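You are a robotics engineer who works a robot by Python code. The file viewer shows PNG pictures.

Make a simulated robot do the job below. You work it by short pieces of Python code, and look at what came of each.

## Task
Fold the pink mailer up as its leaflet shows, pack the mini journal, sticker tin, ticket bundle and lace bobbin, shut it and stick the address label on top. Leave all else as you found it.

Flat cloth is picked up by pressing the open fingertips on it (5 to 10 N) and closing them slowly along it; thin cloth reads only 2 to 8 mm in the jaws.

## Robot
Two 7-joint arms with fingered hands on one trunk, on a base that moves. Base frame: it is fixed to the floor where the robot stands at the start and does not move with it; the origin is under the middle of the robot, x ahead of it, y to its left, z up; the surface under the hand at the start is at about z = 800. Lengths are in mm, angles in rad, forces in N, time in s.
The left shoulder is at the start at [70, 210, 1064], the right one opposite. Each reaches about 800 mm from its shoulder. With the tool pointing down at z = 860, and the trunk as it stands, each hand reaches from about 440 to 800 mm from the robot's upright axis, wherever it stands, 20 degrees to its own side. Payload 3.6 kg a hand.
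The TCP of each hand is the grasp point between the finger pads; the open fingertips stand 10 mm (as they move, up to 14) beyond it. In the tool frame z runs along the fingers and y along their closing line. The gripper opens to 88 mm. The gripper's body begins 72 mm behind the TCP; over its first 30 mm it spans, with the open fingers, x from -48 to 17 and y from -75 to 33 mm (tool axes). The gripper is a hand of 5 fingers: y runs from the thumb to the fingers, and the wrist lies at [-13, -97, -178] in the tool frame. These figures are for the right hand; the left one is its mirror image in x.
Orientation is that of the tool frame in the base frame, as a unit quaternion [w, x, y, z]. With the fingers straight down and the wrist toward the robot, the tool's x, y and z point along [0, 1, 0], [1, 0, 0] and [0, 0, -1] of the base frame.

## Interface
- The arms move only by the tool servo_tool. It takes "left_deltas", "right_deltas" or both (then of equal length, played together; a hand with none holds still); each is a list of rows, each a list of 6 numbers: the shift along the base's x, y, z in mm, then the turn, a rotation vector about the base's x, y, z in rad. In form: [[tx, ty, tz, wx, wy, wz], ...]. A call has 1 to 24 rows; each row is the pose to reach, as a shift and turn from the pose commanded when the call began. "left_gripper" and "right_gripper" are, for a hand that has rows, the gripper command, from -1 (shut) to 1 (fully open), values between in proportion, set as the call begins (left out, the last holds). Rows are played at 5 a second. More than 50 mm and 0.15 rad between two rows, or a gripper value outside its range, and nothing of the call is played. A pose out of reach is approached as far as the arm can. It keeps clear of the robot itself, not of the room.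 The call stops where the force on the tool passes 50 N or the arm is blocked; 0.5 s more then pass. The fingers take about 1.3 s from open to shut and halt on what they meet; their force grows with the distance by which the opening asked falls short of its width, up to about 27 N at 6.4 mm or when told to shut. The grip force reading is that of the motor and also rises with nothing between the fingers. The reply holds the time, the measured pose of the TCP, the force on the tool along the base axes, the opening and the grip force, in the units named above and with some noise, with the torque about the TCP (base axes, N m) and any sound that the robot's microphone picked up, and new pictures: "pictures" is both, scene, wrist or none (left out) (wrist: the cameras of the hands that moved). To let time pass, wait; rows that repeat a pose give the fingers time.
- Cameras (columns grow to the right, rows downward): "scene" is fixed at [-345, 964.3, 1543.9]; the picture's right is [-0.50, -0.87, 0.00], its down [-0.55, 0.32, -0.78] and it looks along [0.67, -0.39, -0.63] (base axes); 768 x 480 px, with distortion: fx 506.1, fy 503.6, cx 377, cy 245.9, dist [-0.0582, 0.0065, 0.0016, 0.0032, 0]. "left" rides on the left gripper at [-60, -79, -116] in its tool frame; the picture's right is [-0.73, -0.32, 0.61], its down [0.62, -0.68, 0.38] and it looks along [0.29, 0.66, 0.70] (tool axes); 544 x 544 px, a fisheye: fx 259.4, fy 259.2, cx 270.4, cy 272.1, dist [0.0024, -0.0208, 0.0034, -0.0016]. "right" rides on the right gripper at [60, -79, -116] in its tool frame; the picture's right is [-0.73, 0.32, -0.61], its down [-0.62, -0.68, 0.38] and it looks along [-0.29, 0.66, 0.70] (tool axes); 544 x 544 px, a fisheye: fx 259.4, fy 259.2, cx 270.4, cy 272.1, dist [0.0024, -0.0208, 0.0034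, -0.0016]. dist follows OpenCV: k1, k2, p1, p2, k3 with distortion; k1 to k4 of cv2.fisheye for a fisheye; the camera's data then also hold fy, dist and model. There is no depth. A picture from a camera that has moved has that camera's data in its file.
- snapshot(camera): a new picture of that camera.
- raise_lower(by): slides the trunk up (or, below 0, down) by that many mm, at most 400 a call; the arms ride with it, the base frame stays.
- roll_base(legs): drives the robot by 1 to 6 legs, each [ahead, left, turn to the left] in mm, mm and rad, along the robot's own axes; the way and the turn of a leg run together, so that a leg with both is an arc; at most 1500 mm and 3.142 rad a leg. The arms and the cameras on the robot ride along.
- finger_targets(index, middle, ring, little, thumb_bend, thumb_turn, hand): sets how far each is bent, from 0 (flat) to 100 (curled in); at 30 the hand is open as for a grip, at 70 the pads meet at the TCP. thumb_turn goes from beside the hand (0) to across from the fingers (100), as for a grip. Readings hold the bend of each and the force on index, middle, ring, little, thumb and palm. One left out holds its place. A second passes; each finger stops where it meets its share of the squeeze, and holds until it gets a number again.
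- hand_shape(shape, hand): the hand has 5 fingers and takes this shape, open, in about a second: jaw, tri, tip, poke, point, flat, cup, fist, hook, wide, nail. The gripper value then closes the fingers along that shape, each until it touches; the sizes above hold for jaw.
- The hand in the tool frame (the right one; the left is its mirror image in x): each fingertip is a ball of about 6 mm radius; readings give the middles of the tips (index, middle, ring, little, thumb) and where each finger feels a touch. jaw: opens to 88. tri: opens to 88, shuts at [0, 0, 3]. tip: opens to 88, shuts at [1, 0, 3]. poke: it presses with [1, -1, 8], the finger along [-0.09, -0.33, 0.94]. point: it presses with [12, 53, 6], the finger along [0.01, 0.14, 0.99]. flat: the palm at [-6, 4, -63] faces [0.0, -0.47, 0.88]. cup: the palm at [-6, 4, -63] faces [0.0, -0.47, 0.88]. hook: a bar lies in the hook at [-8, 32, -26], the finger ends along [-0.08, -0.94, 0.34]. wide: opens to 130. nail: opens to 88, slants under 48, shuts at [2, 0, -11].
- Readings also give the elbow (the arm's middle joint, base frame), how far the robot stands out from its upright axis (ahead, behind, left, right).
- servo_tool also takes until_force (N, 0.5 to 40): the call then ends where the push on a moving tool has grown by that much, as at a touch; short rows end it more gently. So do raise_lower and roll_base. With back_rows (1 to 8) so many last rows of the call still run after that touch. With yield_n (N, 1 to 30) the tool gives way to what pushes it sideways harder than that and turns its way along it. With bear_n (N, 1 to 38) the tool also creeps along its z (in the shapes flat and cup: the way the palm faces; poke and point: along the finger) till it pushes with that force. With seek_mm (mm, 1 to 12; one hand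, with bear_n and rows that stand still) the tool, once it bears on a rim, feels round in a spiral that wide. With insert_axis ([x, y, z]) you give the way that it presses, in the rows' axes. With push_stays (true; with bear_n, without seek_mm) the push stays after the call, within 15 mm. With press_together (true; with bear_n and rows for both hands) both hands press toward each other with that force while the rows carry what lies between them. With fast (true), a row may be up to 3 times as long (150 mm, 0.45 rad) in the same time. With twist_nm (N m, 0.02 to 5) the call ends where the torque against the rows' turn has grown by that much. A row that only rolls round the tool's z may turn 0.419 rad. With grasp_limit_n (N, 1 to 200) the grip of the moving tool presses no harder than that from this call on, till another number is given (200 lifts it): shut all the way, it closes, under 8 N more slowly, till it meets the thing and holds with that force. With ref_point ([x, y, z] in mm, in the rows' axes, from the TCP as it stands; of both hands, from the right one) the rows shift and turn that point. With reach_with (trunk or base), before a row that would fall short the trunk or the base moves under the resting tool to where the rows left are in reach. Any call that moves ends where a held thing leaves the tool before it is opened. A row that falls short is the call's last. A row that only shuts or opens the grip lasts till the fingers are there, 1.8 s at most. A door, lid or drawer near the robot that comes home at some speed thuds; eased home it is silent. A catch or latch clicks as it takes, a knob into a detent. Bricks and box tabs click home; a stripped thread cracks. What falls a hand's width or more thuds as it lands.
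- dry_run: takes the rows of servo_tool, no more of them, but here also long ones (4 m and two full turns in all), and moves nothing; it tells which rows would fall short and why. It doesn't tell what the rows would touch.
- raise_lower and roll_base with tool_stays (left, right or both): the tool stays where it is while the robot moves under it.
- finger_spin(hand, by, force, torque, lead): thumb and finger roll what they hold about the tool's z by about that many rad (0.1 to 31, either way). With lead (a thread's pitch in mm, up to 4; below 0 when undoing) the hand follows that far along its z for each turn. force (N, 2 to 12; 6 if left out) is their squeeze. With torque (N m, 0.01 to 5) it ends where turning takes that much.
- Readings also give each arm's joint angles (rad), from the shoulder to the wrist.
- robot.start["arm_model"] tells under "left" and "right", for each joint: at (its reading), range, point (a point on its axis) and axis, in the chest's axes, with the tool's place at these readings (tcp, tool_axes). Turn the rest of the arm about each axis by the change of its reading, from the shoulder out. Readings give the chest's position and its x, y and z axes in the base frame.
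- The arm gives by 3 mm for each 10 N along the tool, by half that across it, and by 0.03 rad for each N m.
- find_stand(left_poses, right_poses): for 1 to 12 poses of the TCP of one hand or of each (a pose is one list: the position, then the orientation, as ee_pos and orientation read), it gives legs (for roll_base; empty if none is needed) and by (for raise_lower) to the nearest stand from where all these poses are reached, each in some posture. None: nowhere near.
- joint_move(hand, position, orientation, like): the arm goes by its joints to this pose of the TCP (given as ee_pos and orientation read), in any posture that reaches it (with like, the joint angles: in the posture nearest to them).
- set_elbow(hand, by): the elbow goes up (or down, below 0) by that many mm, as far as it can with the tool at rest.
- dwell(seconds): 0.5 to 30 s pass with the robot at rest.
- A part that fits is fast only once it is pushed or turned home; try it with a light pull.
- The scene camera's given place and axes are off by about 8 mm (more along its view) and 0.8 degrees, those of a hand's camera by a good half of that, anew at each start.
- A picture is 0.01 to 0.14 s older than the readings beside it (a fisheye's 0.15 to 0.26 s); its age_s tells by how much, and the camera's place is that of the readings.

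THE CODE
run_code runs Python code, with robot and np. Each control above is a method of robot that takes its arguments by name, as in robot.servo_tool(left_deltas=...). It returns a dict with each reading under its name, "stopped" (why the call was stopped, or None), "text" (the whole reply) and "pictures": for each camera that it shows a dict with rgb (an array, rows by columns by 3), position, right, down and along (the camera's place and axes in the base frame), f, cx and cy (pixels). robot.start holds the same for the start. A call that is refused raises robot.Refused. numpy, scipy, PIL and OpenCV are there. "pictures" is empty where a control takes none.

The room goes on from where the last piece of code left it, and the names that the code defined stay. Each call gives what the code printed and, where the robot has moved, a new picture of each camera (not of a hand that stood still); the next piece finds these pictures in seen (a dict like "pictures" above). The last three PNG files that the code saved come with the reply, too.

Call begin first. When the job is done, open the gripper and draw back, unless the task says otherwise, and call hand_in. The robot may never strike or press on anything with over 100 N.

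Request:
begin()

```text
The code runs in /workdir/runs/start0.
time_s: 0.0
left_ee_pos: [379.8, 423.6, 1061.2]
left_orientation: [0.0, 0.707, 0.707, -0.002]
left_force: [0.4, -0.7, -1.1]
left_torque: [-0.03, -0.02, -0.03]
left_finger_gap: 87.8
left_finger_force: 0.1
left_shape: jaw
left_bend: [30.0, 30.0, 30.0, 30.0, 30.0, 97.0]
left_finger forces: [0.0, 0.0, 0.1, 0.0, 0.0, 0.0]
left_fingertips: [[-5.4, 49.4, 1.6], [8.2, 50.4, 3.3], [22.9, 49.5, 0.2], [35.2, 47.9, -16.1], [0.0, -49.7, 1.4]]
left_joint angles: [0.937, 1.894, -0.461, 2.073, 1.775, -1.292, 0.354]
left_elbow: [15.7, 504.5, 1135.7]
right_ee_pos: [468.9, 79.8, 1012.4]
right_orientation: [-0.001, 0.707, 0.707, 0.0]
right_force: [0.8, 0.1, 0.2]
right_torque: [0.0, -0.01, -0.03]
right_finger_gap: 87.6
right_finger_force: 0.0
right_shape: jaw
right_bend: [30.0, 30.0, 30.0, 30.0, 30.0, 97.0]
right_finger forces: [0.1, 0.0, 0.0, 0.0, 0.1, 0.0]
right_fingertips: [[4.2, 49.5, 2.3], [-8.8, 50.1, 3.0], [-23.0, 50.6, -0.6], [-36.0, 48.0, -16.2], [-0.6, -50.1, 1.1]]
right_joint angles: [2.138, 0.138, -1.738, 1.765, -1.682, 1.41, -1.497]
right_elbow: [332.9, -225.5, 1224.8]
trunk travel left (down, up): [-600.0, 340.0]
robot x, y, heading: [1.5, -0.8, 0.002]
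stands out: [531.0, 267.0, 577.0, 278.0]
chest position: [2.1, 1.4, 1064.5]
chest axes: [[1.0, 0.0, -0.0019], [0.0, 1.0, -0.0018], [0.0019, 0.0018, 1.0]]
at 0 s; pictures: scene, right, left
```

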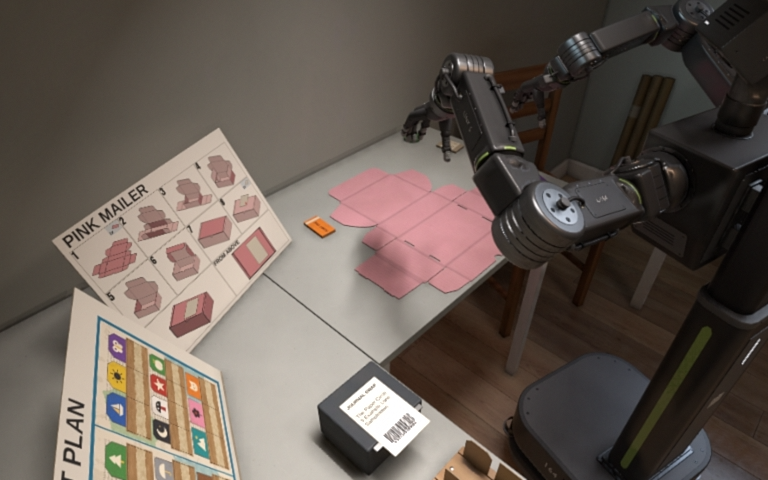

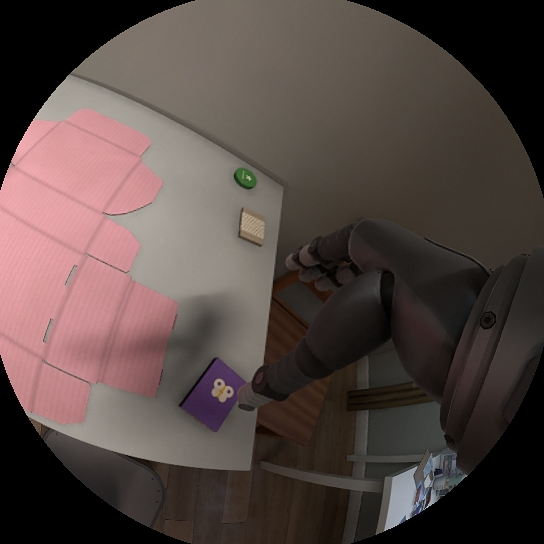

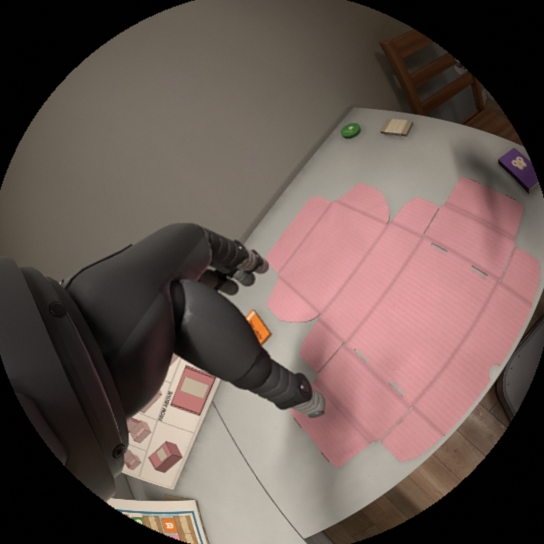

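```python
import numpy as np, cv2, time
from PIL import Image
s=robot.start
print(s.keys())
for k,v in s['pictures'].items():
    print(k,{a:(b if a!='rgb' else b.shape) for a,b in v.items()})
print(s['arm_model'])
im=s['pictures']['scene']['rgb']
Image.fromarray(im[120:360,40:300]).resize((1300,1200),Image.LANCZOS).save('a.png')
Image.fromarray(im[130:320,290:540]).resize((1250,950),Image.LANCZOS).save('b.png')
```

```text
dict_keys(['stopped', 'text', 'time_s', 'left_ee_pos', 'left_orientation', 'left_force', 'left_torque', 'left_finger_gap', 'left_finger_force', 'left_shape', 'left_bend', 'left_finger forces', 'left_fingertips', 'left_joint angles', 'left_elbow', 'right_ee_pos', 'right_orientation', 'right_force', 'right_torque', 'right_finger_gap', 'right_finger_force', 'right_shape', 'right_bend', 'right_finger forces', 'right_fingertips', 'right_joint angles', 'right_elbow', 'trunk travel left (down, up)', 'robot x, y, heading', 'stands out', 'chest position', 'chest axes', 'pictures', 'arm_model'])
scene {'position': array([-345. ,  964.3, 1543.9]), 'right': array([-0.5008, -0.8655,  0.    ]), 'down': array([-0.5461,  0.316 , -0.7759]), 'along': array([ 0.6716, -0.3886, -0.6309]), 'f': 506.1, 'cx': 377.0, 'cy': 245.9, 'fy': 503.6, 'dist': array([-0.0582,  0.0065,  0.0016,  0.0032,  0.    ]), 'model': 'radial', 'age_s': 0.038, 'rgb': (480, 768, 3)}
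right {'position': array([ 389.4,  140.9, 1128.6]), 'right': array([ 0.325 , -0.7251,  0.6071]), 'down': array([-0.6814, -0.6247, -0.3814]), 'along': array([ 0.6559, -0.2898, -0.6971]), 'f': 259.4, 'cx': 270.4, 'cy': 272.1, 'fy': 259.2, 'dist': array([ 0.0024, -0.0208,  0.0034, -0.0016]), 'model': 'fisheye', 'age_s': 0.172, 'rgb': (544, 544, 3)}
left {'position': array([ 300.9,  363.2, 1179.1]), 'right': array([-0.3235, -0.7261, -0.6068]), 'down': array([-0.6808,  0.6239, -0.3836]), 'along': array([ 0.6571,  0.289 , -0.6962]), 'f': 259.4, 'cx': 270.4, 'cy': 272.1, 'fy': 259.2, 'dist': array([ 0.0024, -0.0208,  0.0034, -0.0016]), 'model': 'fisheye', 'age_s': 0.194, 'rgb': (544, 544, 3)}
{'left': {'at': [0.93689, 1.89421, -0.46094, 2.0738, 1.77535, -1.29119, 0.35395], 'range': [[-1.15192, 2.96706], [-0.40143, 2.56563], [-2.56563, 2.56563], [0.03491, 2.51327], [-2.86234, 2.86234], [-1.41372, 1.41372], [-3.00197, 3.00197]], 'point': [[68.0, 140.5, 0.5], [68.0, 208.4, 0.6], [44.4, 295.6, 18.1], [14.6, 503.3, 72.5], [102.8, 498.3, 114.2], [278.1, 432.2, 178.3], [311.3, 432.3, 134.5]], 'axis': [[0.0, -1.0, -0.0018], [0.5907, -0.0014, 0.8069], [0.2564, -0.9478, -0.1894], [0.4224, 0.2861, -0.8601], [-0.8853, 0.3338, -0.3238], [-0.2762, -0.9376, -0.2114], [-0.6039, -0.0018, 0.797]], 'slides': [False, False, False, False, False, False, False], 'tcp': [375.5, 420.0, 0.7], 'tool_axes': [[0.0, 1.0, 0.0022], [1.0, 0.0, 0.0027], [0.0027, 0.0022, -1.0]]}, 'right': {'at': [2.13785, 0.13718, -1.73852, 1.76488, -1.68302, 1.41058, -1.49767], 'range': [[-1.15192, 2.96706], [-0.40143, 2.56563], [-2.56563, 2.56563], [0.03491, 2.51327], [-2.86234, 2.86234], [-1.41372, 1.41372], [-3.00197, 3.00197]], 'point': [[68.0, -144.2, 0.0], [68.0, -212.2, -0.1], [144.8, -224.8, 49.0], [329.9, -226.0, 161.6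], [358.5, -132.6, 160.8], [366.1, 62.5, 127.6], [399.3, 62.6, 83.7]], 'axis': [[0.0, -1.0, -0.0018], [0.5387, 0.0015, -0.8425], [0.8346, -0.1376, 0.5334], [-0.5119, 0.1638, 0.8433], [0.0386, 0.985, -0.1679], [-0.7954, -0.0714, -0.6019], [0.6033, 0.0024, -0.7975]], 'slides': [False, False, False, False, False, False, False], 'tcp': [463.3, 75.6, -50.0], 'tool_axes': [[-0.0002, 1.0, 0.0028], [1.0, 0.0002, 0.0018], [0.0018, 0.0028, -1.0]]}}
at 0 s; pictures: a.png, b.png
```

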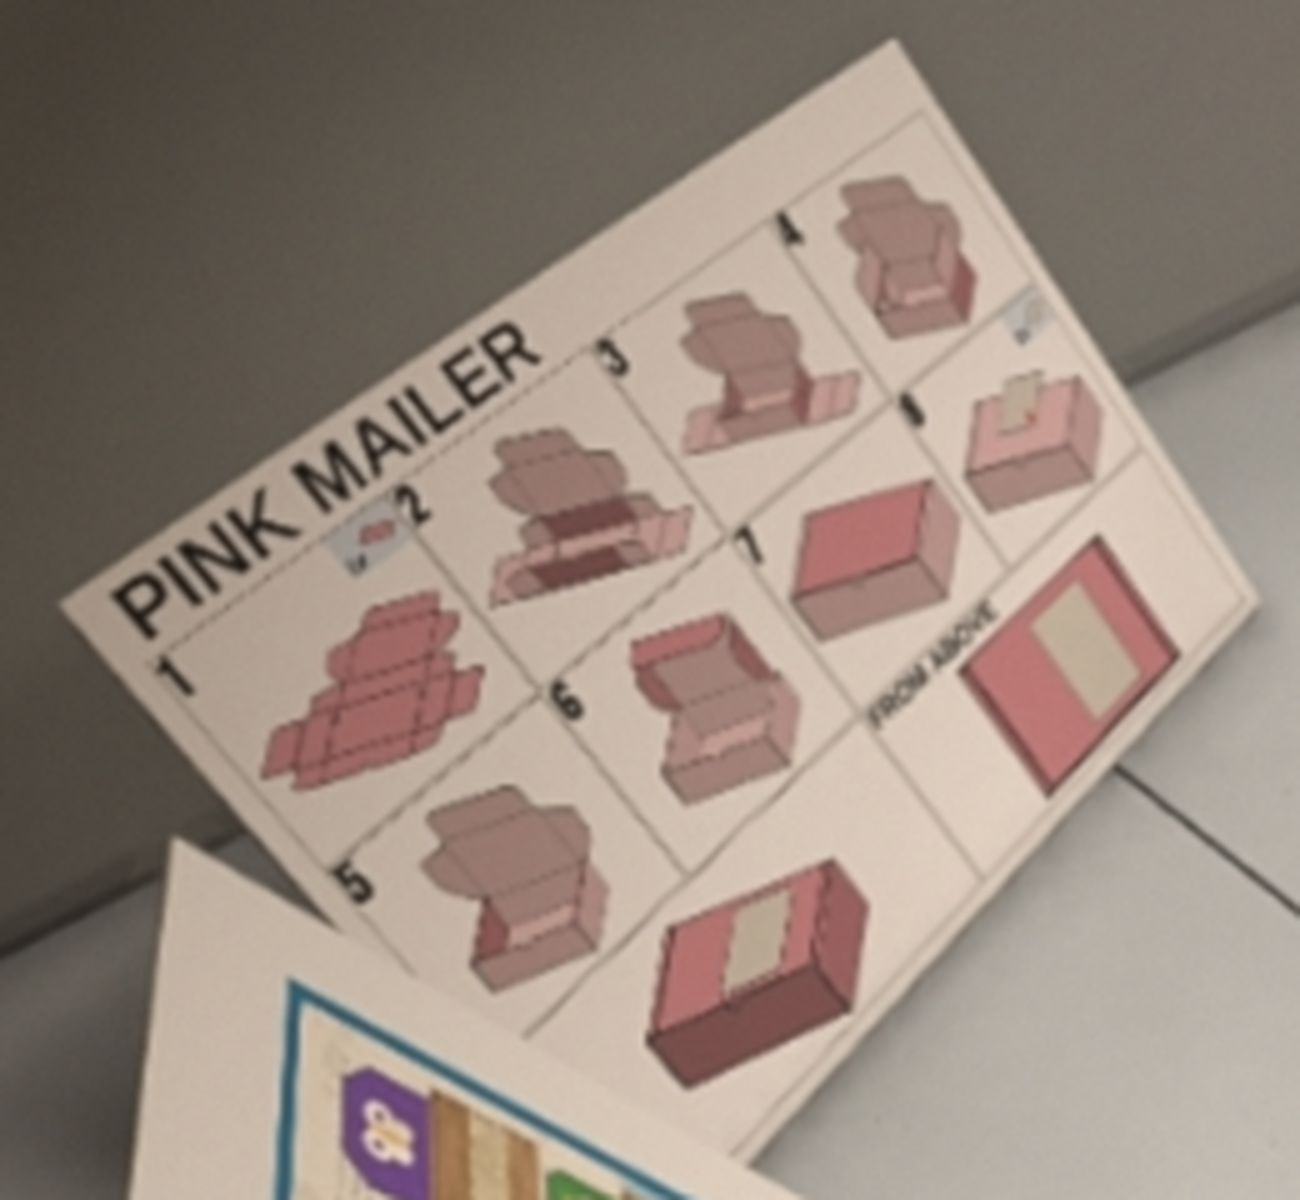

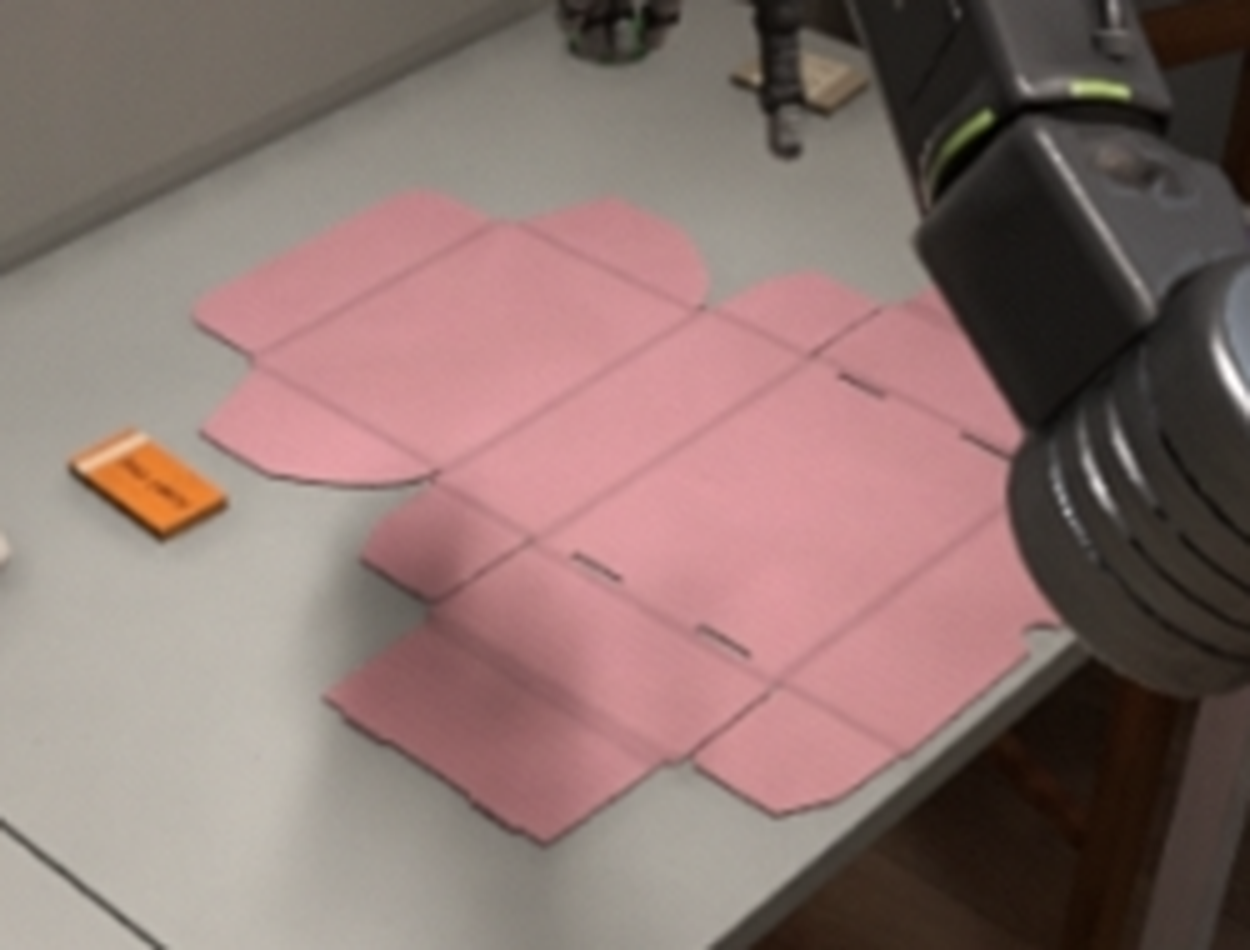

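```python
lib = r'''
import numpy as np, cv2, time
from PIL import Image, ImageDraw
from scipy.spatial.transform import Rotation as Rot
def proj(c,P):
    P=np.asarray(P,float); d=P-c['position']
    x=d@c['right']; y=d@c['down']; z=d@c['along']
    k=c['dist']
    if c['model']=='fisheye':
        r=np.hypot(x,y)+1e-9; th=np.arctan2(r,z)
        td=th*(1+k[0]*th**2+k[1]*th**4+k[2]*th**6+k[3]*th**8)
        u=c['f']*td*x/r+c['cx']; v=c['fy']*td*y/r+c['cy']
        bad=th>1.35
    else:
        a=x/z;b=y/z;r2=a*a+b*b
        rad=1+k[0]*r2+k[1]*r2**2+k[4]*r2**3
        u=c['f']*(a*rad+2*k[2]*a*b+k[3]*(r2+2*a*a))+c['cx']
        v=c['fy']*(b*rad+k[2]*(r2+2*b*b)+2*k[3]*a*b)+c['cy']
        bad=(z<=0)|(r2>2)
    u=np.where(bad,-1000,u); v=np.where(bad,-1000,v)
    return np.stack([u,v],-1)
def ray(c,u,v):
    K=np.array([[c['f'],0,c['cx']],[0,c['fy'],c['cy']],[0,0,1.]])
    if c['model']=='fisheye':
        a=(u-c['cx'])/c['f']; b=(v-c['cy'])/c['fy']; td=np.hypot(a,b)+1e-12; k=c['dist']; th=td
        for i in range(20):
            th=td/(1+k[0]*th**2+k[1]*th**4+k[2]*th**6+k[3]*th**8)
        d=np.sin(th)*(a/td*c['right']+b/td*c['down'])+np.cos(th)*c['along']
    else:
        p=cv2.undistortPoints(np.array([[[u,v]]],float),K,np.array(c['dist'],float))[0,0]
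        d=p[0]*c['right']+p[1]*c['down']+c['along']
    return d/np.linalg.norm(d)
def hit(c,u,v,z=800):
    d=ray(c,u,v); return c['position']+d*(z-c['position'][2])/d[2]
def tri(obs):
    A=np.zeros((3,3));b=np.zeros(3)
    for c,u,v in obs:
        d=ray(c,u,v);M=np.eye(3)-np.outer(d,d);A+=M;b+=M@c['position']
    p=np.linalg.solve(A,b)
    return p,[float(np.linalg.norm(np.cross(ray(c,u,v),p-c['position']))) for c,u,v in obs]
def ortho(c,x0,x1,y0,y1,z=800,s=2,grid=50,name=None):
    xs=np.arange(x1,x0,-1/s); ys=np.arange(y1,y0,-1/s)
    X,Y=np.meshgrid(xs,ys,indexing='ij')
    uv=proj(c,np.stack([X,Y,np.full_like(X,z)],-1)).astype(np.float32)
    im=cv2.remap(c['rgb'],uv[...,0],uv[...,1],cv2.INTER_CUBIC)
    if grid:
        ov=im.copy()
        for x in range(int(np.ceil(x0/grid)*grid),int(x1)+1,grid):
            r=int(round((x1-x)*s)); cv2.line(ov,(0,r),(im.shape[1],r),(0,255,255),1)
        for y in range(int(np.ceil(y0/grid)*grid),int(y1)+1,grid):
            r=int(round((y1-y)*s)); cv2.line(ov,(r,0),(r,im.shape[0]),(0,255,255),1)
        im=cv2.addWeighted(ov,0.3,im,0.7,0)
        for x in range(int(np.ceil(x0/grid)*grid),int(x1)+1,grid):
            cv2.putText(im,str(x),(2,int((x1-x)*s)-2),0,0.45,(255,255,0),1)
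        for y in range(int(np.ceil(y0/grid)*grid),int(y1)+1,grid):
            cv2.putText(im,str(y),(int((y1-y)*s)+2,12),0,0.45,(255,255,0),1)
    if name: Image.fromarray(im).save(name)
    return im
def view(c,P,w=200,n=900,up=(0,0,1),name=None,gain=1.0):
    P=np.asarray(P,float); a=P-c['position']; D=np.linalg.norm(a); a/=D
    r=np.cross(a,up); r/=np.linalg.norm(r); d=np.cross(a,r)
    t=np.linspace(-w/2,w/2,n); U,V=np.meshgrid(t,t)
    uv=proj(c,P+U[...,None]*r+V[...,None]*d).astype(np.float32)
    im=cv2.remap(c['rgb'],uv[...,0],uv[...,1],cv2.INTER_CUBIC)
    if gain!=1: im=np.clip(im.astype(float)*gain,0,255).astype(np.uint8)
    vc=dict(position=c['position'],right=r,down=d,along=a,f=D*(n-1)/w,fy=D*(n-1)/w,cx=(n-1)/2,cy=(n-1)/2,dist=np.zeros(5),model='radial',rgb=im)
    if name: Image.fromarray(im).save(name)
    return vc
def crop(c,u0,u1,v0,v1,s=4,name='a.png'):
    im=c['rgb'][v0:v1,u0:u1]
    Image.fromarray(im).resize((im.shape[1]*s,im.shape[0]*s),Image.LANCZOS).save(name)
'''
open('lib.py','w').write(lib); exec(lib)
P0=robot.start['pictures']
ortho(P0['scene'],200,950,-200,1100,s=1,name='a.png')
ortho(P0['left'],250,800,-150,600,s=1.7,name='b.png')
ortho(P0['right'],250,850,-200,400,s=1.7,name='c.png')
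```

```text
at 0 s; pictures: a.png, b.png, c.png
```

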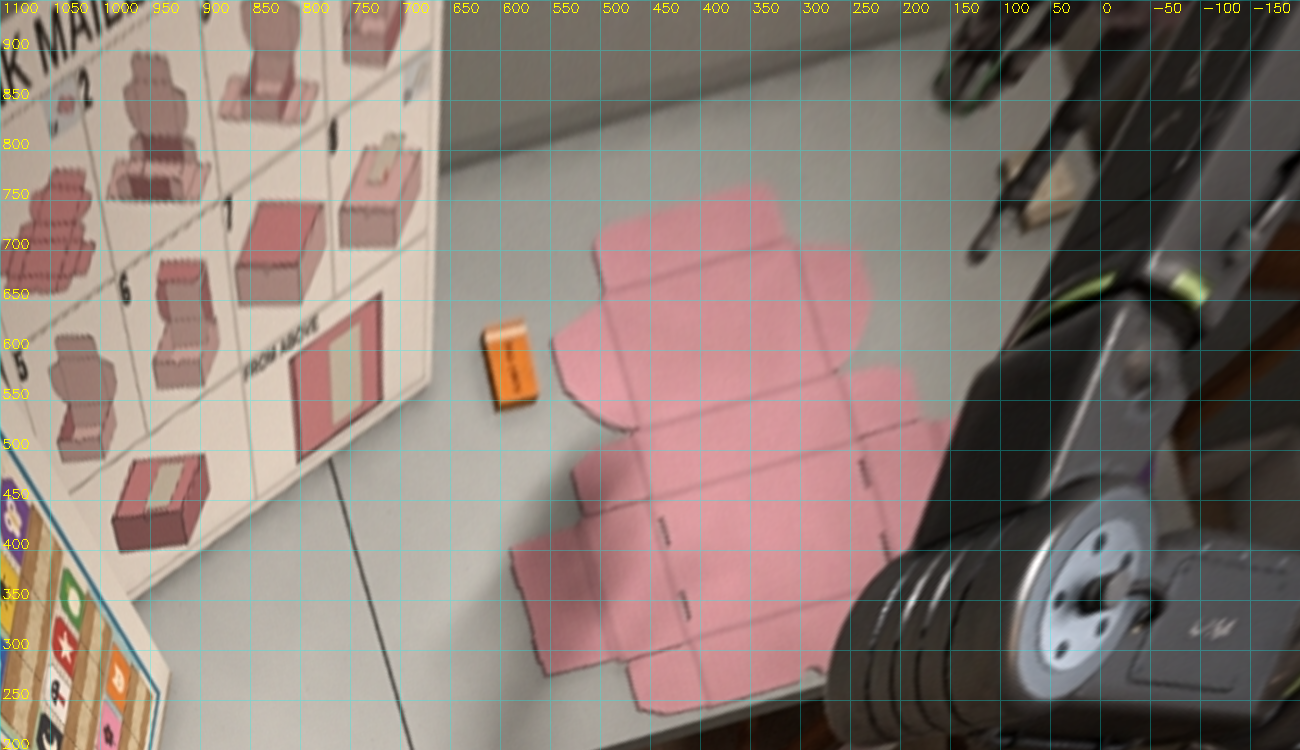

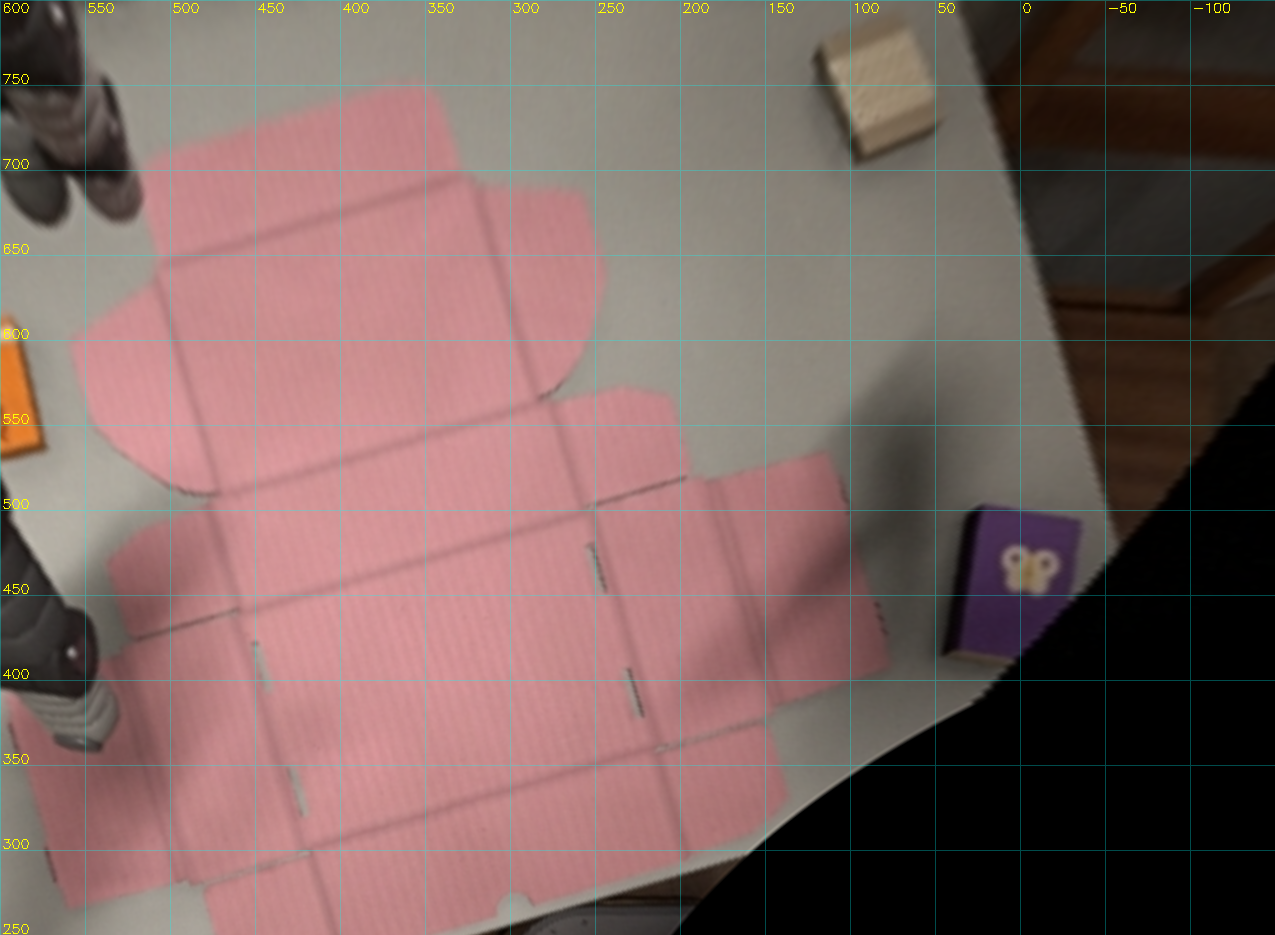

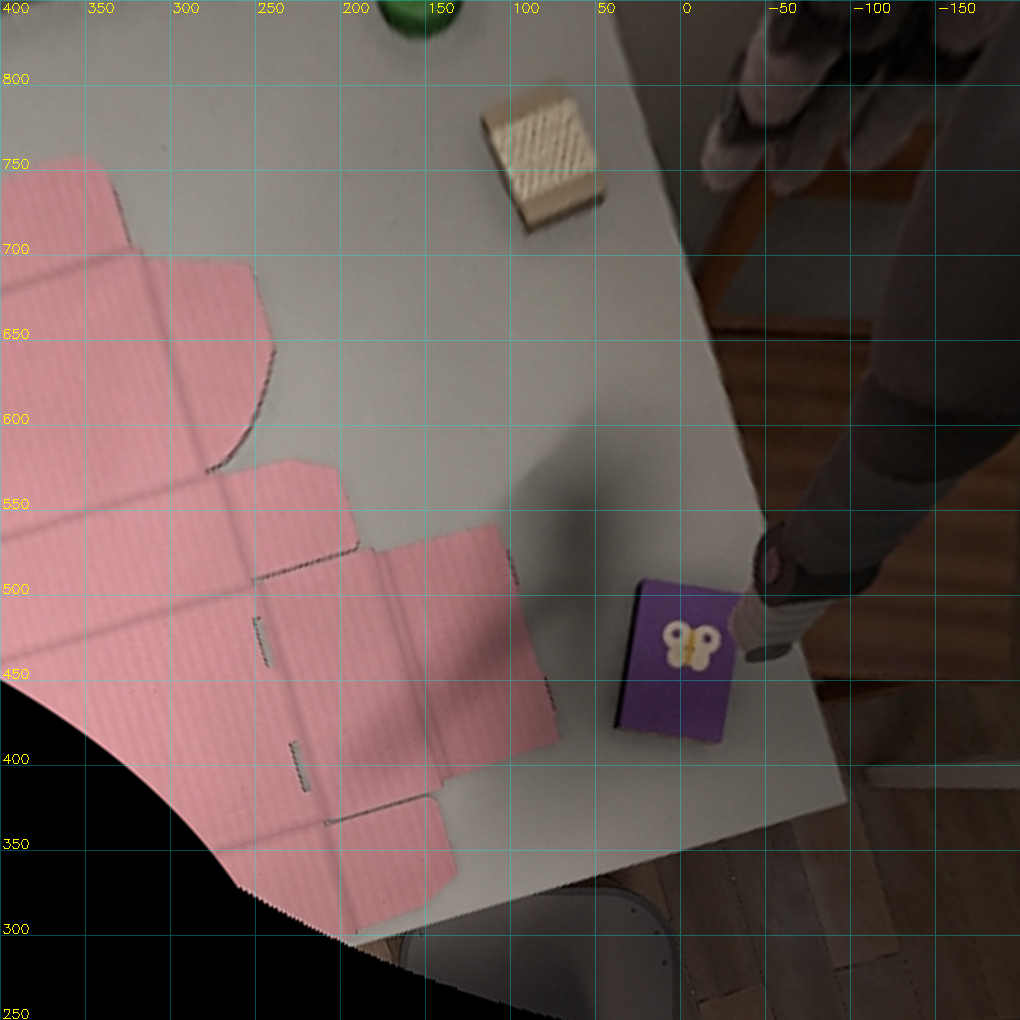

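```python
lib2 = r'''
S={'r':robot.start}
CMD={}
def q2R(q): return Rot.from_quat([q[1],q[2],q[3],q[0]]).as_matrix()
def R2q(R):
    q=Rot.from_matrix(R).as_quat(); return [float(q[3]),float(q[0]),float(q[1]),float(q[2])]
def Rx(a): return Rot.from_euler('x',a,degrees=True).as_matrix()
def Ry(a): return Rot.from_euler('y',a,degrees=True).as_matrix()
def Rz(a): return Rot.from_euler('z',a,degrees=True).as_matrix()
DOWN=np.array([[0,1,0],[1,0,0],[0,0,-1.]])
def meas(h): 
    r=S['r']; return np.array(r[h+'_ee_pos'],float), q2R(r[h+'_orientation'])
def sync(hs=('left','right')):
    for h in hs: CMD[h]=meas(h)
def upd(r):
    S['r']=r; return r
def seg(p0,R0,p1,R1,step=30,rstep=0.12):
    rv=Rot.from_matrix(R1@R0.T).as_rotvec()
    n=max(1,int(np.ceil(max(np.linalg.norm(p1-p0)/step,np.linalg.norm(rv)/rstep)-1e-6)))
    return [(p0+(p1-p0)*i/n, Rot.from_rotvec(rv*i/n).as_matrix()@R0) for i in range(1,n+1)]
def rows_of(h,poses):
    p0,R0=CMD[h]
    return [[float(a) for a in list(p-p0)+list(Rot.from_matrix(R@R0.T).as_rotvec())] for p,R in poses]
def play(paths,grip={},**kw):
    n=max(len(v) for v in paths.values())
    paths={h:list(v)+[v[-1]]*(n-len(v)) for h,v in paths.items()}
    i=0
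    while i<n:
        j=min(n,i+24)
        # keep total rotation in one call under ~2.6 rad
        args={h+'_deltas':rows_of(h,v[i:j]) for h,v in paths.items()}
        for h,g in grip.items(): args[h+'_gripper']=float(g)
        r=upd(robot.servo_tool(**args,**kw))
        if r['stopped'] or 'bear_n' in kw or 'yield_n' in kw:
            sync(paths.keys())
            if r['stopped']:
                print('STOP:',r['stopped']); return r
        else:
            for h,v in paths.items():
                CMD[h]=(np.array(v[j-1][0],float),v[j-1][1])
                e=np.linalg.norm(meas(h)[0]-CMD[h][0]); er=np.linalg.norm(Rot.from_matrix(meas(h)[1]@CMD[h][1].T).as_rotvec())
                if e>6 or er>0.06:
                    print('SHORT',h,round(e,1),round(er,3), r['text'].split('\n')[-1][:300]); sync([h]); r['short']=True; return r
        i=j
    return r
def path(h,wps,step=30,rstep=0.12):
    p,R=CMD[h]; out=[]
    for q,Q in wps:
        q=p if q is None else np.array(q,float); Q=R if Q is None else Q
        out+=seg(p,R,q,Q,step,rstep); p,R=q,Q
    return out
def go(h,p=None,R=None,step=30,rstep=0.12,g=None,**kw):
    return play({h:path(h,[(p,R)],step,rstep)},grip={} if g is None else {h:g},**kw)
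def dry(h,wps):
    return robot.dry_run(**{h+'_deltas':rows_of(h,[(np.array(p,float),R) for p,R in wps])})['text']
def snap(c):
    r=robot.snapshot(camera=c); return r['pictures'][c]
def st(hs=('left','right')):
    r=S['r']
    for h in hs:
        print(h,'p',r[h+'_ee_pos'],'F',r[h+'_force'],'gap',r[h+'_finger_gap'],'ff',r[h+'_finger forces'],'q',np.round(r[h+'_joint angles'],2))
'''
open('lib2.py','w').write(lib2); exec(lib2); sync()
np.set_printoptions(precision=1,suppress=True)
c=P0['scene']
for uv in [(291,241),(190,352),(319,420),(372,363),(421,400),(395,455),(430,421),(372,377)]: print(uv,hit(c,*uv))
print(dry('left',[([380,600,1061],Rz(30)@DOWN),([420,720,1061],Rz(35)@DOWN)]))
print(robot.start['text'])
```

```text
(291, 241) [564.9 672.9 800. ]
(190, 352) [349.1 967.1 800. ]
(319, 420) [100.5 817.1 800. ]
(372, 363) [158.5 683.6 800. ]
(421, 400) [ 48.9 650.4 800. ]
(395, 455) [-13.9 740.9 800. ]
(430, 421) [  8.1 660.1 800. ]
(372, 377) [131.7 698.9 800. ]
every row is in reach
left fingertips at the last pose, as now bent (base frame): [[462.0, 743.0, 1061.0], [454.0, 755.0, 1060.0], [446.0, 767.0, 1063.0], [437.0, 776.0, 1079.0], [378.0, 690.0, 1061.0]]
time_s: 0.0
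left_ee_pos: [379.8, 423.6, 1061.2]
left_orientation: [0.0, 0.707, 0.707, -0.002]
left_force: [0.4, -0.7, -1.1]
left_torque: [-0.03, -0.02, -0.03]
left_finger_gap: 87.8
left_finger_force: 0.1
left_shape: jaw
left_bend: [30.0, 30.0, 30.0, 30.0, 30.0, 97.0]
left_finger forces: [0.0, 0.0, 0.1, 0.0, 0.0, 0.0]
left_fingertips: [[-5.4, 49.4, 1.6], [8.2, 50.4, 3.3], [22.9, 49.5, 0.2], [35.2, 47.9, -16.1], [0.0, -49.7, 1.4]]
left_joint angles: [0.937, 1.894, -0.461, 2.073, 1.775, -1.292, 0.354]
left_elbow: [15.7, 504.5, 1135.7]
right_ee_pos: [468.9, 79.8, 1012.4]
right_orientation: [-0.001, 0.707, 0.707, 0.0]
right_force: [0.8, 0.1, 0.2]
right_torque: [0.0, -0.01, -0.03]
right_finger_gap: 87.6
right_finger_force: 0.0
right_shape: jaw
right_bend: [30.0, 30.0, 30.0, 30.0, 30.0, 97.0]
right_finger forces: [0.1, 0.0, 0.0, 0.0, 0.1, 0.0]
right_fingertips: [[4.2, 49.5, 2.3], [-8.8, 50.1, 3.0], [-23.0, 50.6, -0.6], [-36.0, 48.0, -16.2], [-0.6, -50.1, 1.1]]
right_joint angles: [2.138, 0.138, -1.738, 1.765, -1.682, 1.41, -1.497]
right_elbow: [332.9, -225.5, 1224.8]
trunk travel left (down, up): [-600.0, 340.0]
robot x, y, heading: [1.5, -0.8, 0.002]
stands out: [531.0, 267.0, 577.0, 278.0]
chest position: [2.1, 1.4, 1064.5]
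chest axes: [[1.0, 0.0, -0.0019], [0.0, 1.0, -0.0018], [0.0019, 0.0018, 1.0]]
at 0 s; pictures: scene
```

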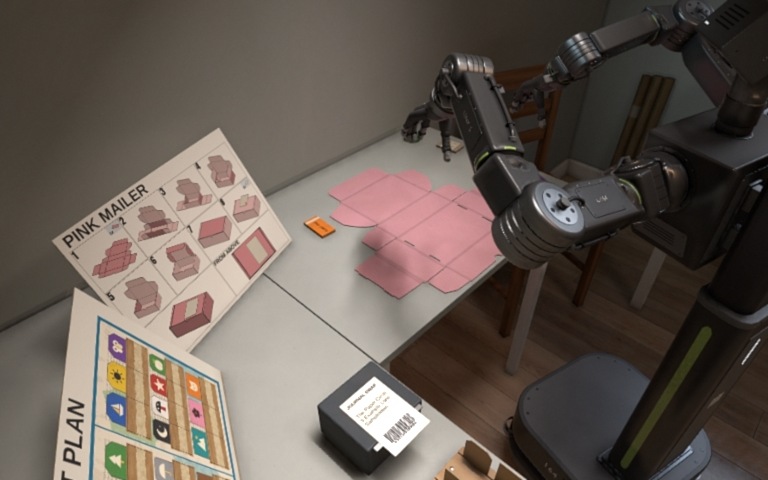

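```python
print(dry('left',[([350,600,1061],Rz(30)@DOWN),([320,760,1020],Rz(60)@DOWN)]))
play({'left':path('left',[([350,600,1061],Rz(30)@DOWN),([320,750,1020],Rz(60)@DOWN)],step=40)})
st()
c=snap('left')
vc=view(c,[510,880,900],w=520,n=1200,name='a.png',gain=1.3)
```

```text
every row is in reach
left fingertips at the last pose, as now bent (base frame): [[347.0, 799.0, 1020.0], [336.0, 807.0, 1019.0], [324.0, 814.0, 1022.0], [311.0, 819.0, 1038.0], [294.0, 716.0, 1020.0]]
left p [318.6, 750.3, 1020.4] F [1.1, 0.7, -0.1] gap 87.8 ff [0.0, 0.0, 0.1, 0.0, 0.0, 0.0] q [ 0.7  2.  -0.7  1.3  1.5 -1.1  0.6]
right p [468.9, 79.9, 1012.6] F [0.0, -0.5, 0.4] gap 87.6 ff [0.0, 0.1, 0.0, 0.0, 0.0, 0.0] q [ 2.1  0.1 -1.7  1.8 -1.7  1.4 -1.5]
at 3 s; pictures: scene, left, a.png
```

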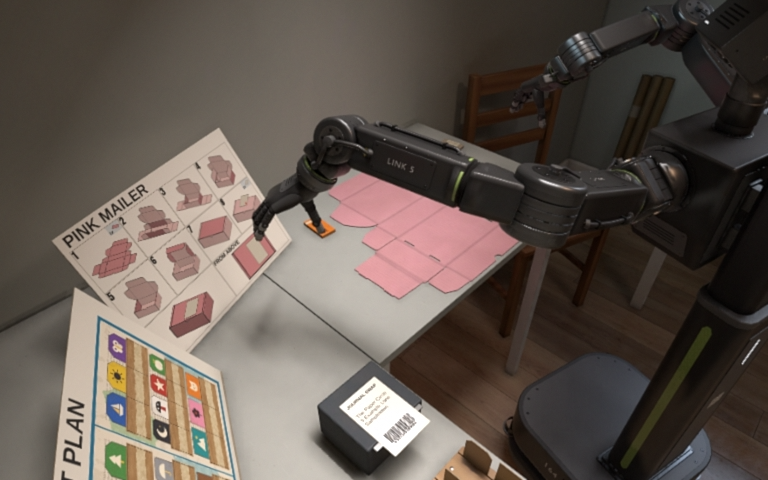

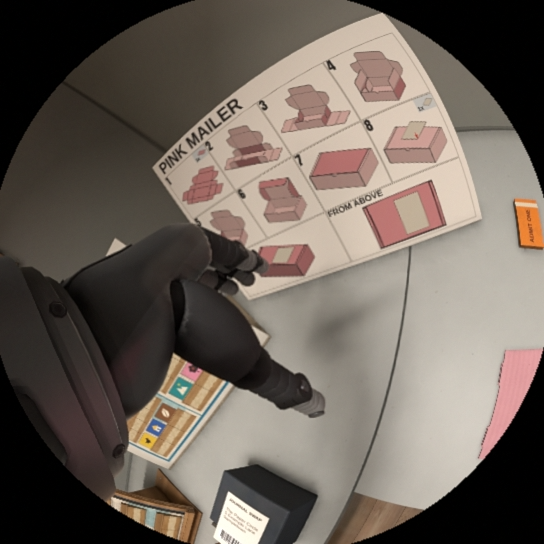

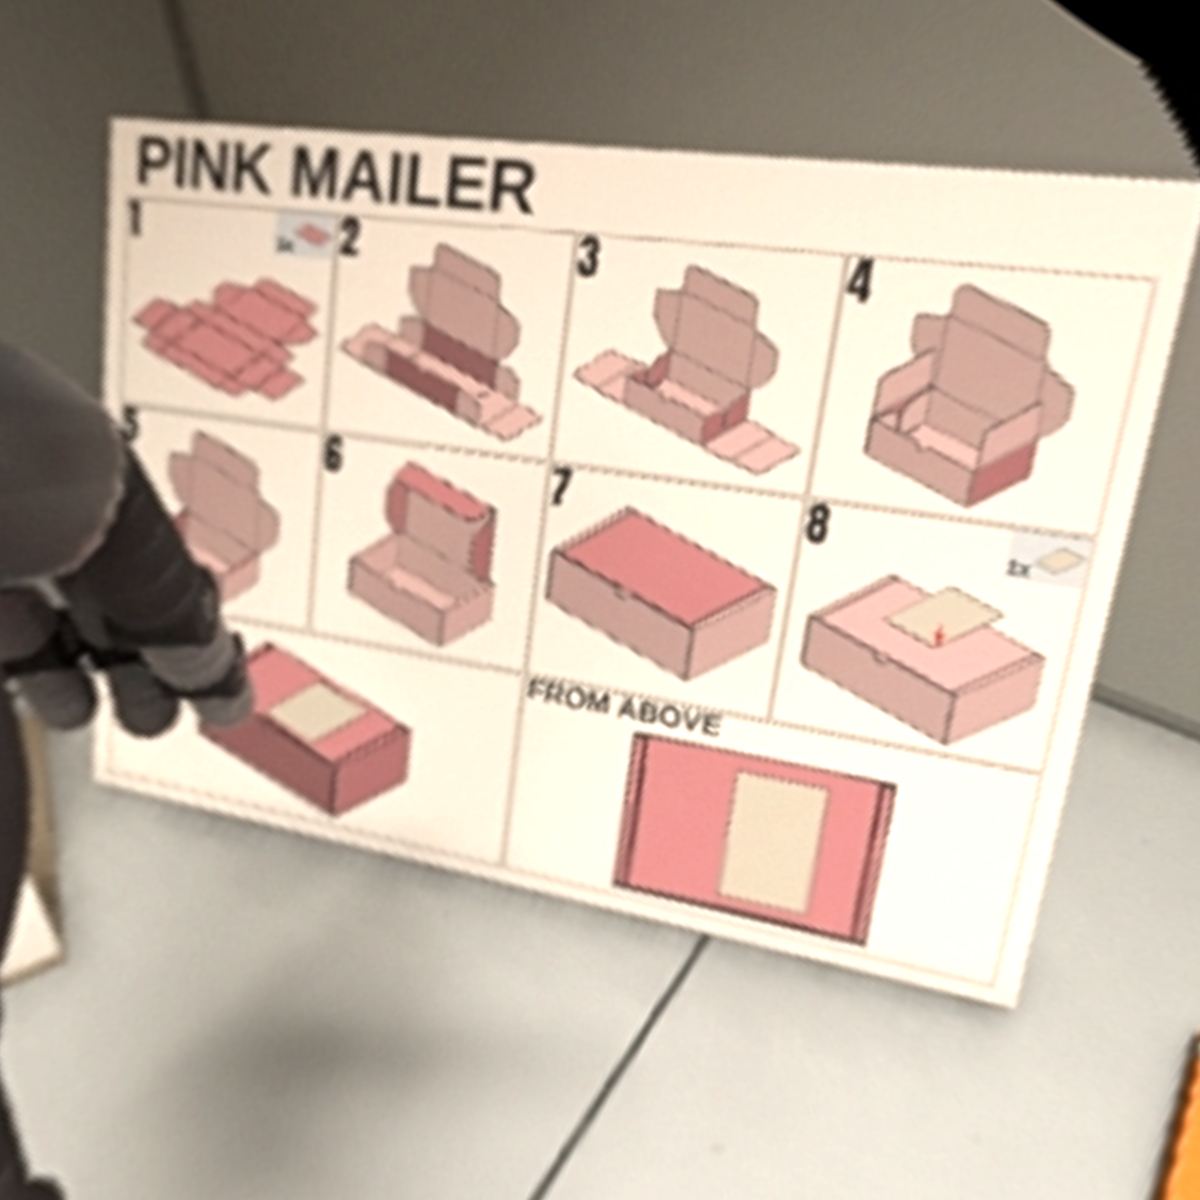

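```python
L1=c
# rectify leaflet
pts=[hitp for hitp in [(112,118),(1215,182),(1017,1006),(97,779)]]
vc=view(c,[510,880,900],w=520,n=1200)
H=cv2.getPerspectiveTransform(np.float32(pts),np.float32([[0,0],[1400,0],[1400,990],[0,990]]))
Image.fromarray(cv2.warpPerspective(vc['rgb'],H,(1400,990),flags=cv2.INTER_CUBIC)).save('a.png')
wp=[([250,740,1040],Rz(90)@DOWN),([90,760,1040],Rz(120)@DOWN)]
print(dry('left',wp))
crop(seen['scene'],300,480,340,480,6,'b.png')
vc2=view(c,[70,760,870],w=300,n=900,name='c.png')
```

```text
every row is in reach
left fingertips at the last pose, as now bent (base frame): [[68.0, 804.0, 1040.0], [56.0, 798.0, 1039.0], [44.0, 791.0, 1042.0], [33.0, 783.0, 1058.0], [114.0, 716.0, 1040.0]]
at 3 s; pictures: scene, a.png, b.png, c.png
```

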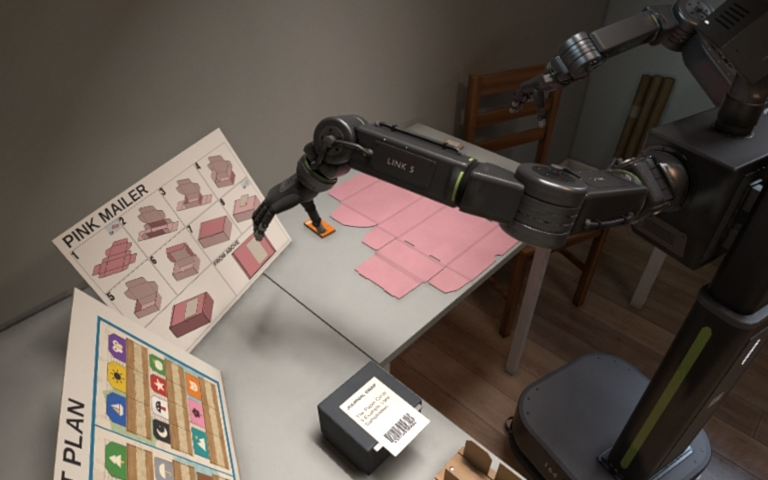

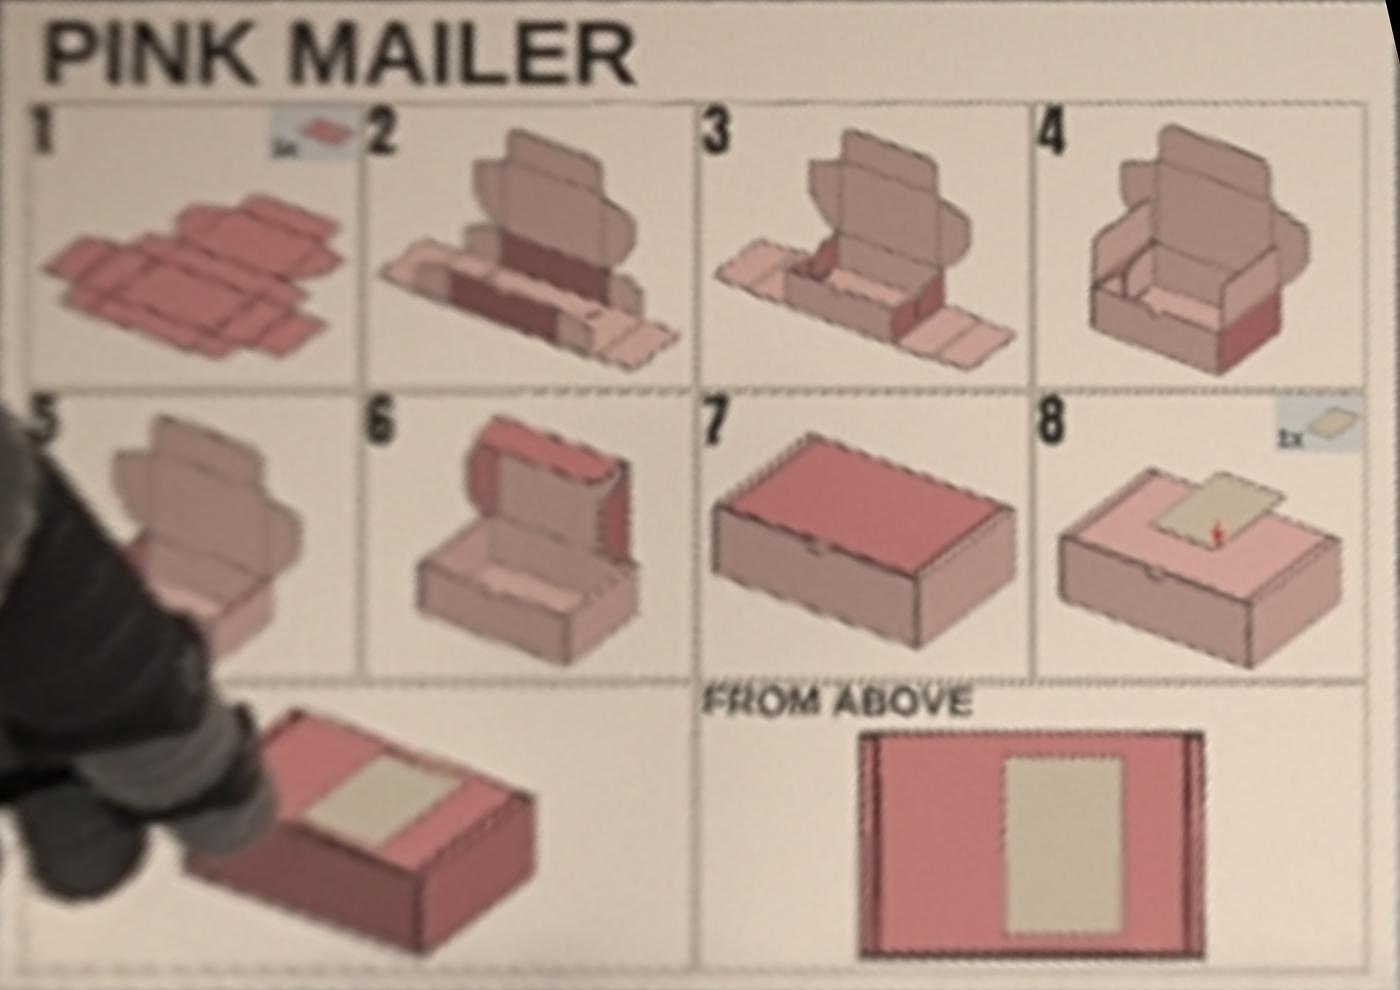

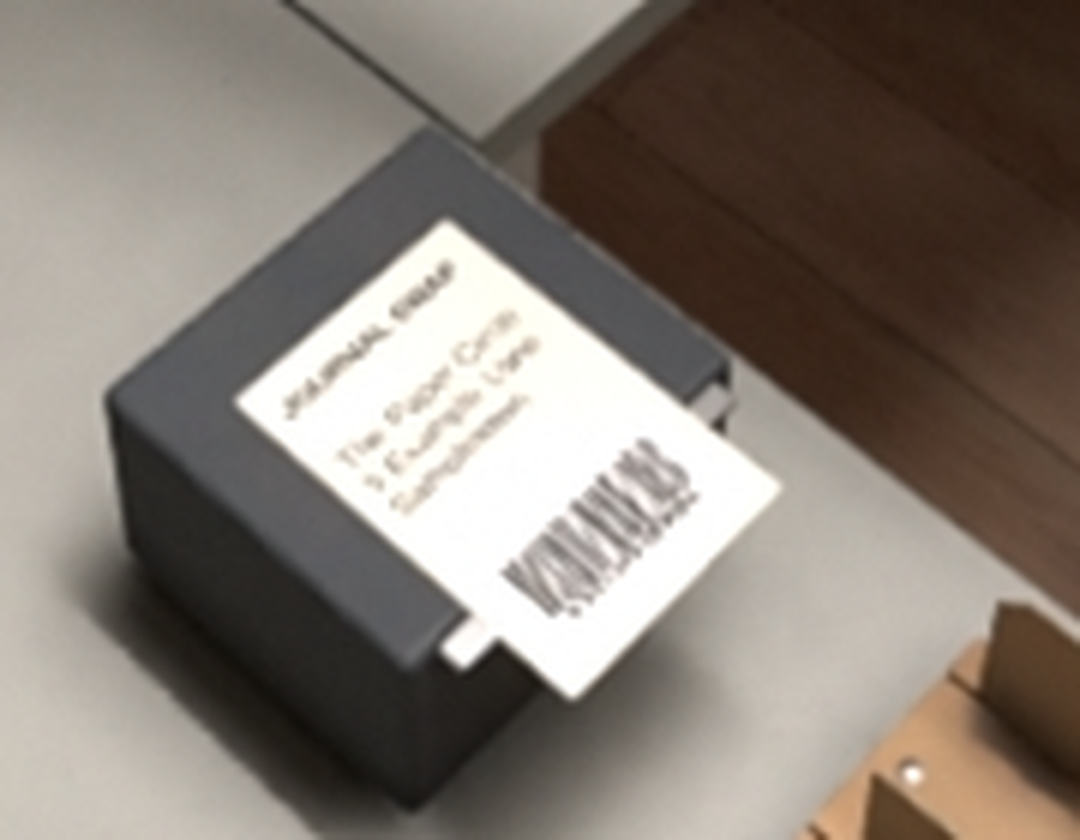

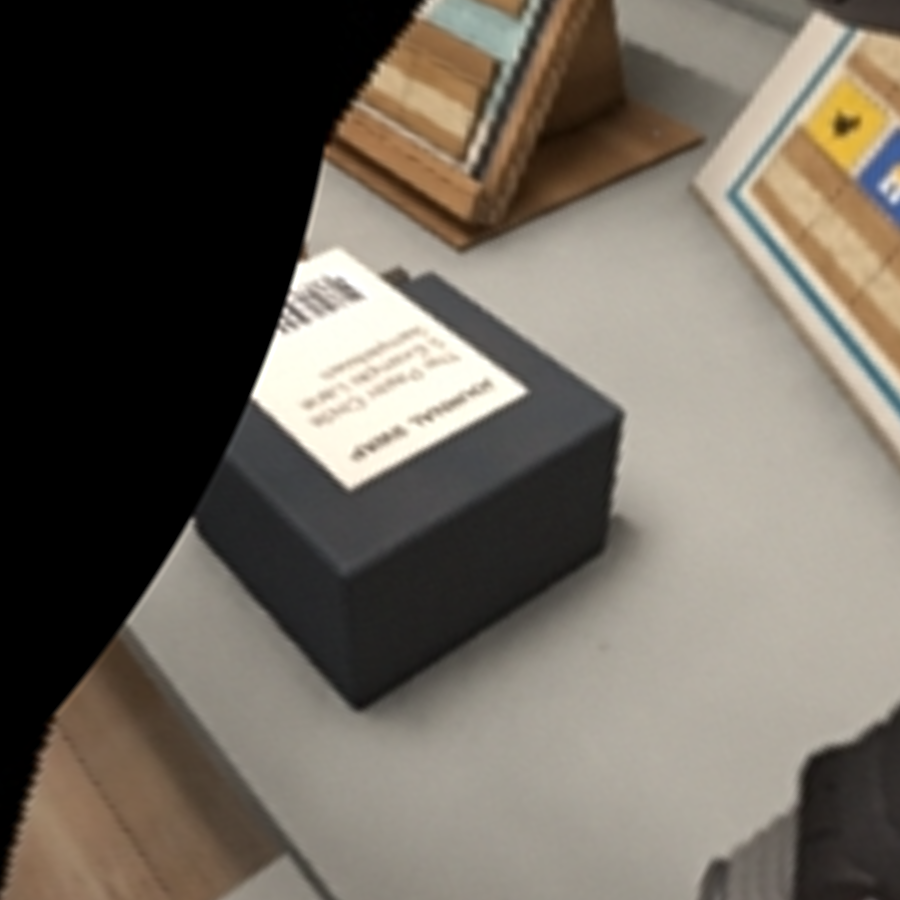

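```python
LOG=[]
play({'left':path('left',[([380,620,1030],Rz(40)@DOWN),([440,560,980],Rz(30)@DOWN)],step=40)})
time.sleep(0.3);c=snap('left');LOG.append(c)
TH=15.8
RW=Rz(TH); OW=np.array([401,336,800.])
def W(u,v,z): return OW+RW@np.array([u,v,z],float)
def toW(p): return RW.T@(np.array(p,float)-OW)
def camW(c):
    d=dict(c); d['position']=toW(c['position'])
    for k in ('right','down','along'): d[k]=RW.T@c[k]
    return d
ortho(camW(c),-170,380,-300,300,z=0,s=2,name='a.png')
ortho(camW(snap('scene')),-170,380,-300,300,z=0,s=2,name='b.png')
st()
```

```text
left p [439.2, 558.0, 980.4] F [-0.1, 0.3, 0.5] gap 87.8 ff [0.0, 0.1, 0.1, 0.1, 0.1, 0.0] q [ 0.5  1.9 -0.5  1.8  1.4 -1.1  0.7]
right p [468.7, 79.9, 1012.8] F [0.7, -0.6, -1.2] gap 87.6 ff [0.0, 0.0, 0.1, 0.0, 0.0, 0.1] q [ 2.1  0.1 -1.7  1.8 -1.7  1.4 -1.5]
at 5 s; pictures: scene, left, a.png, b.png
```

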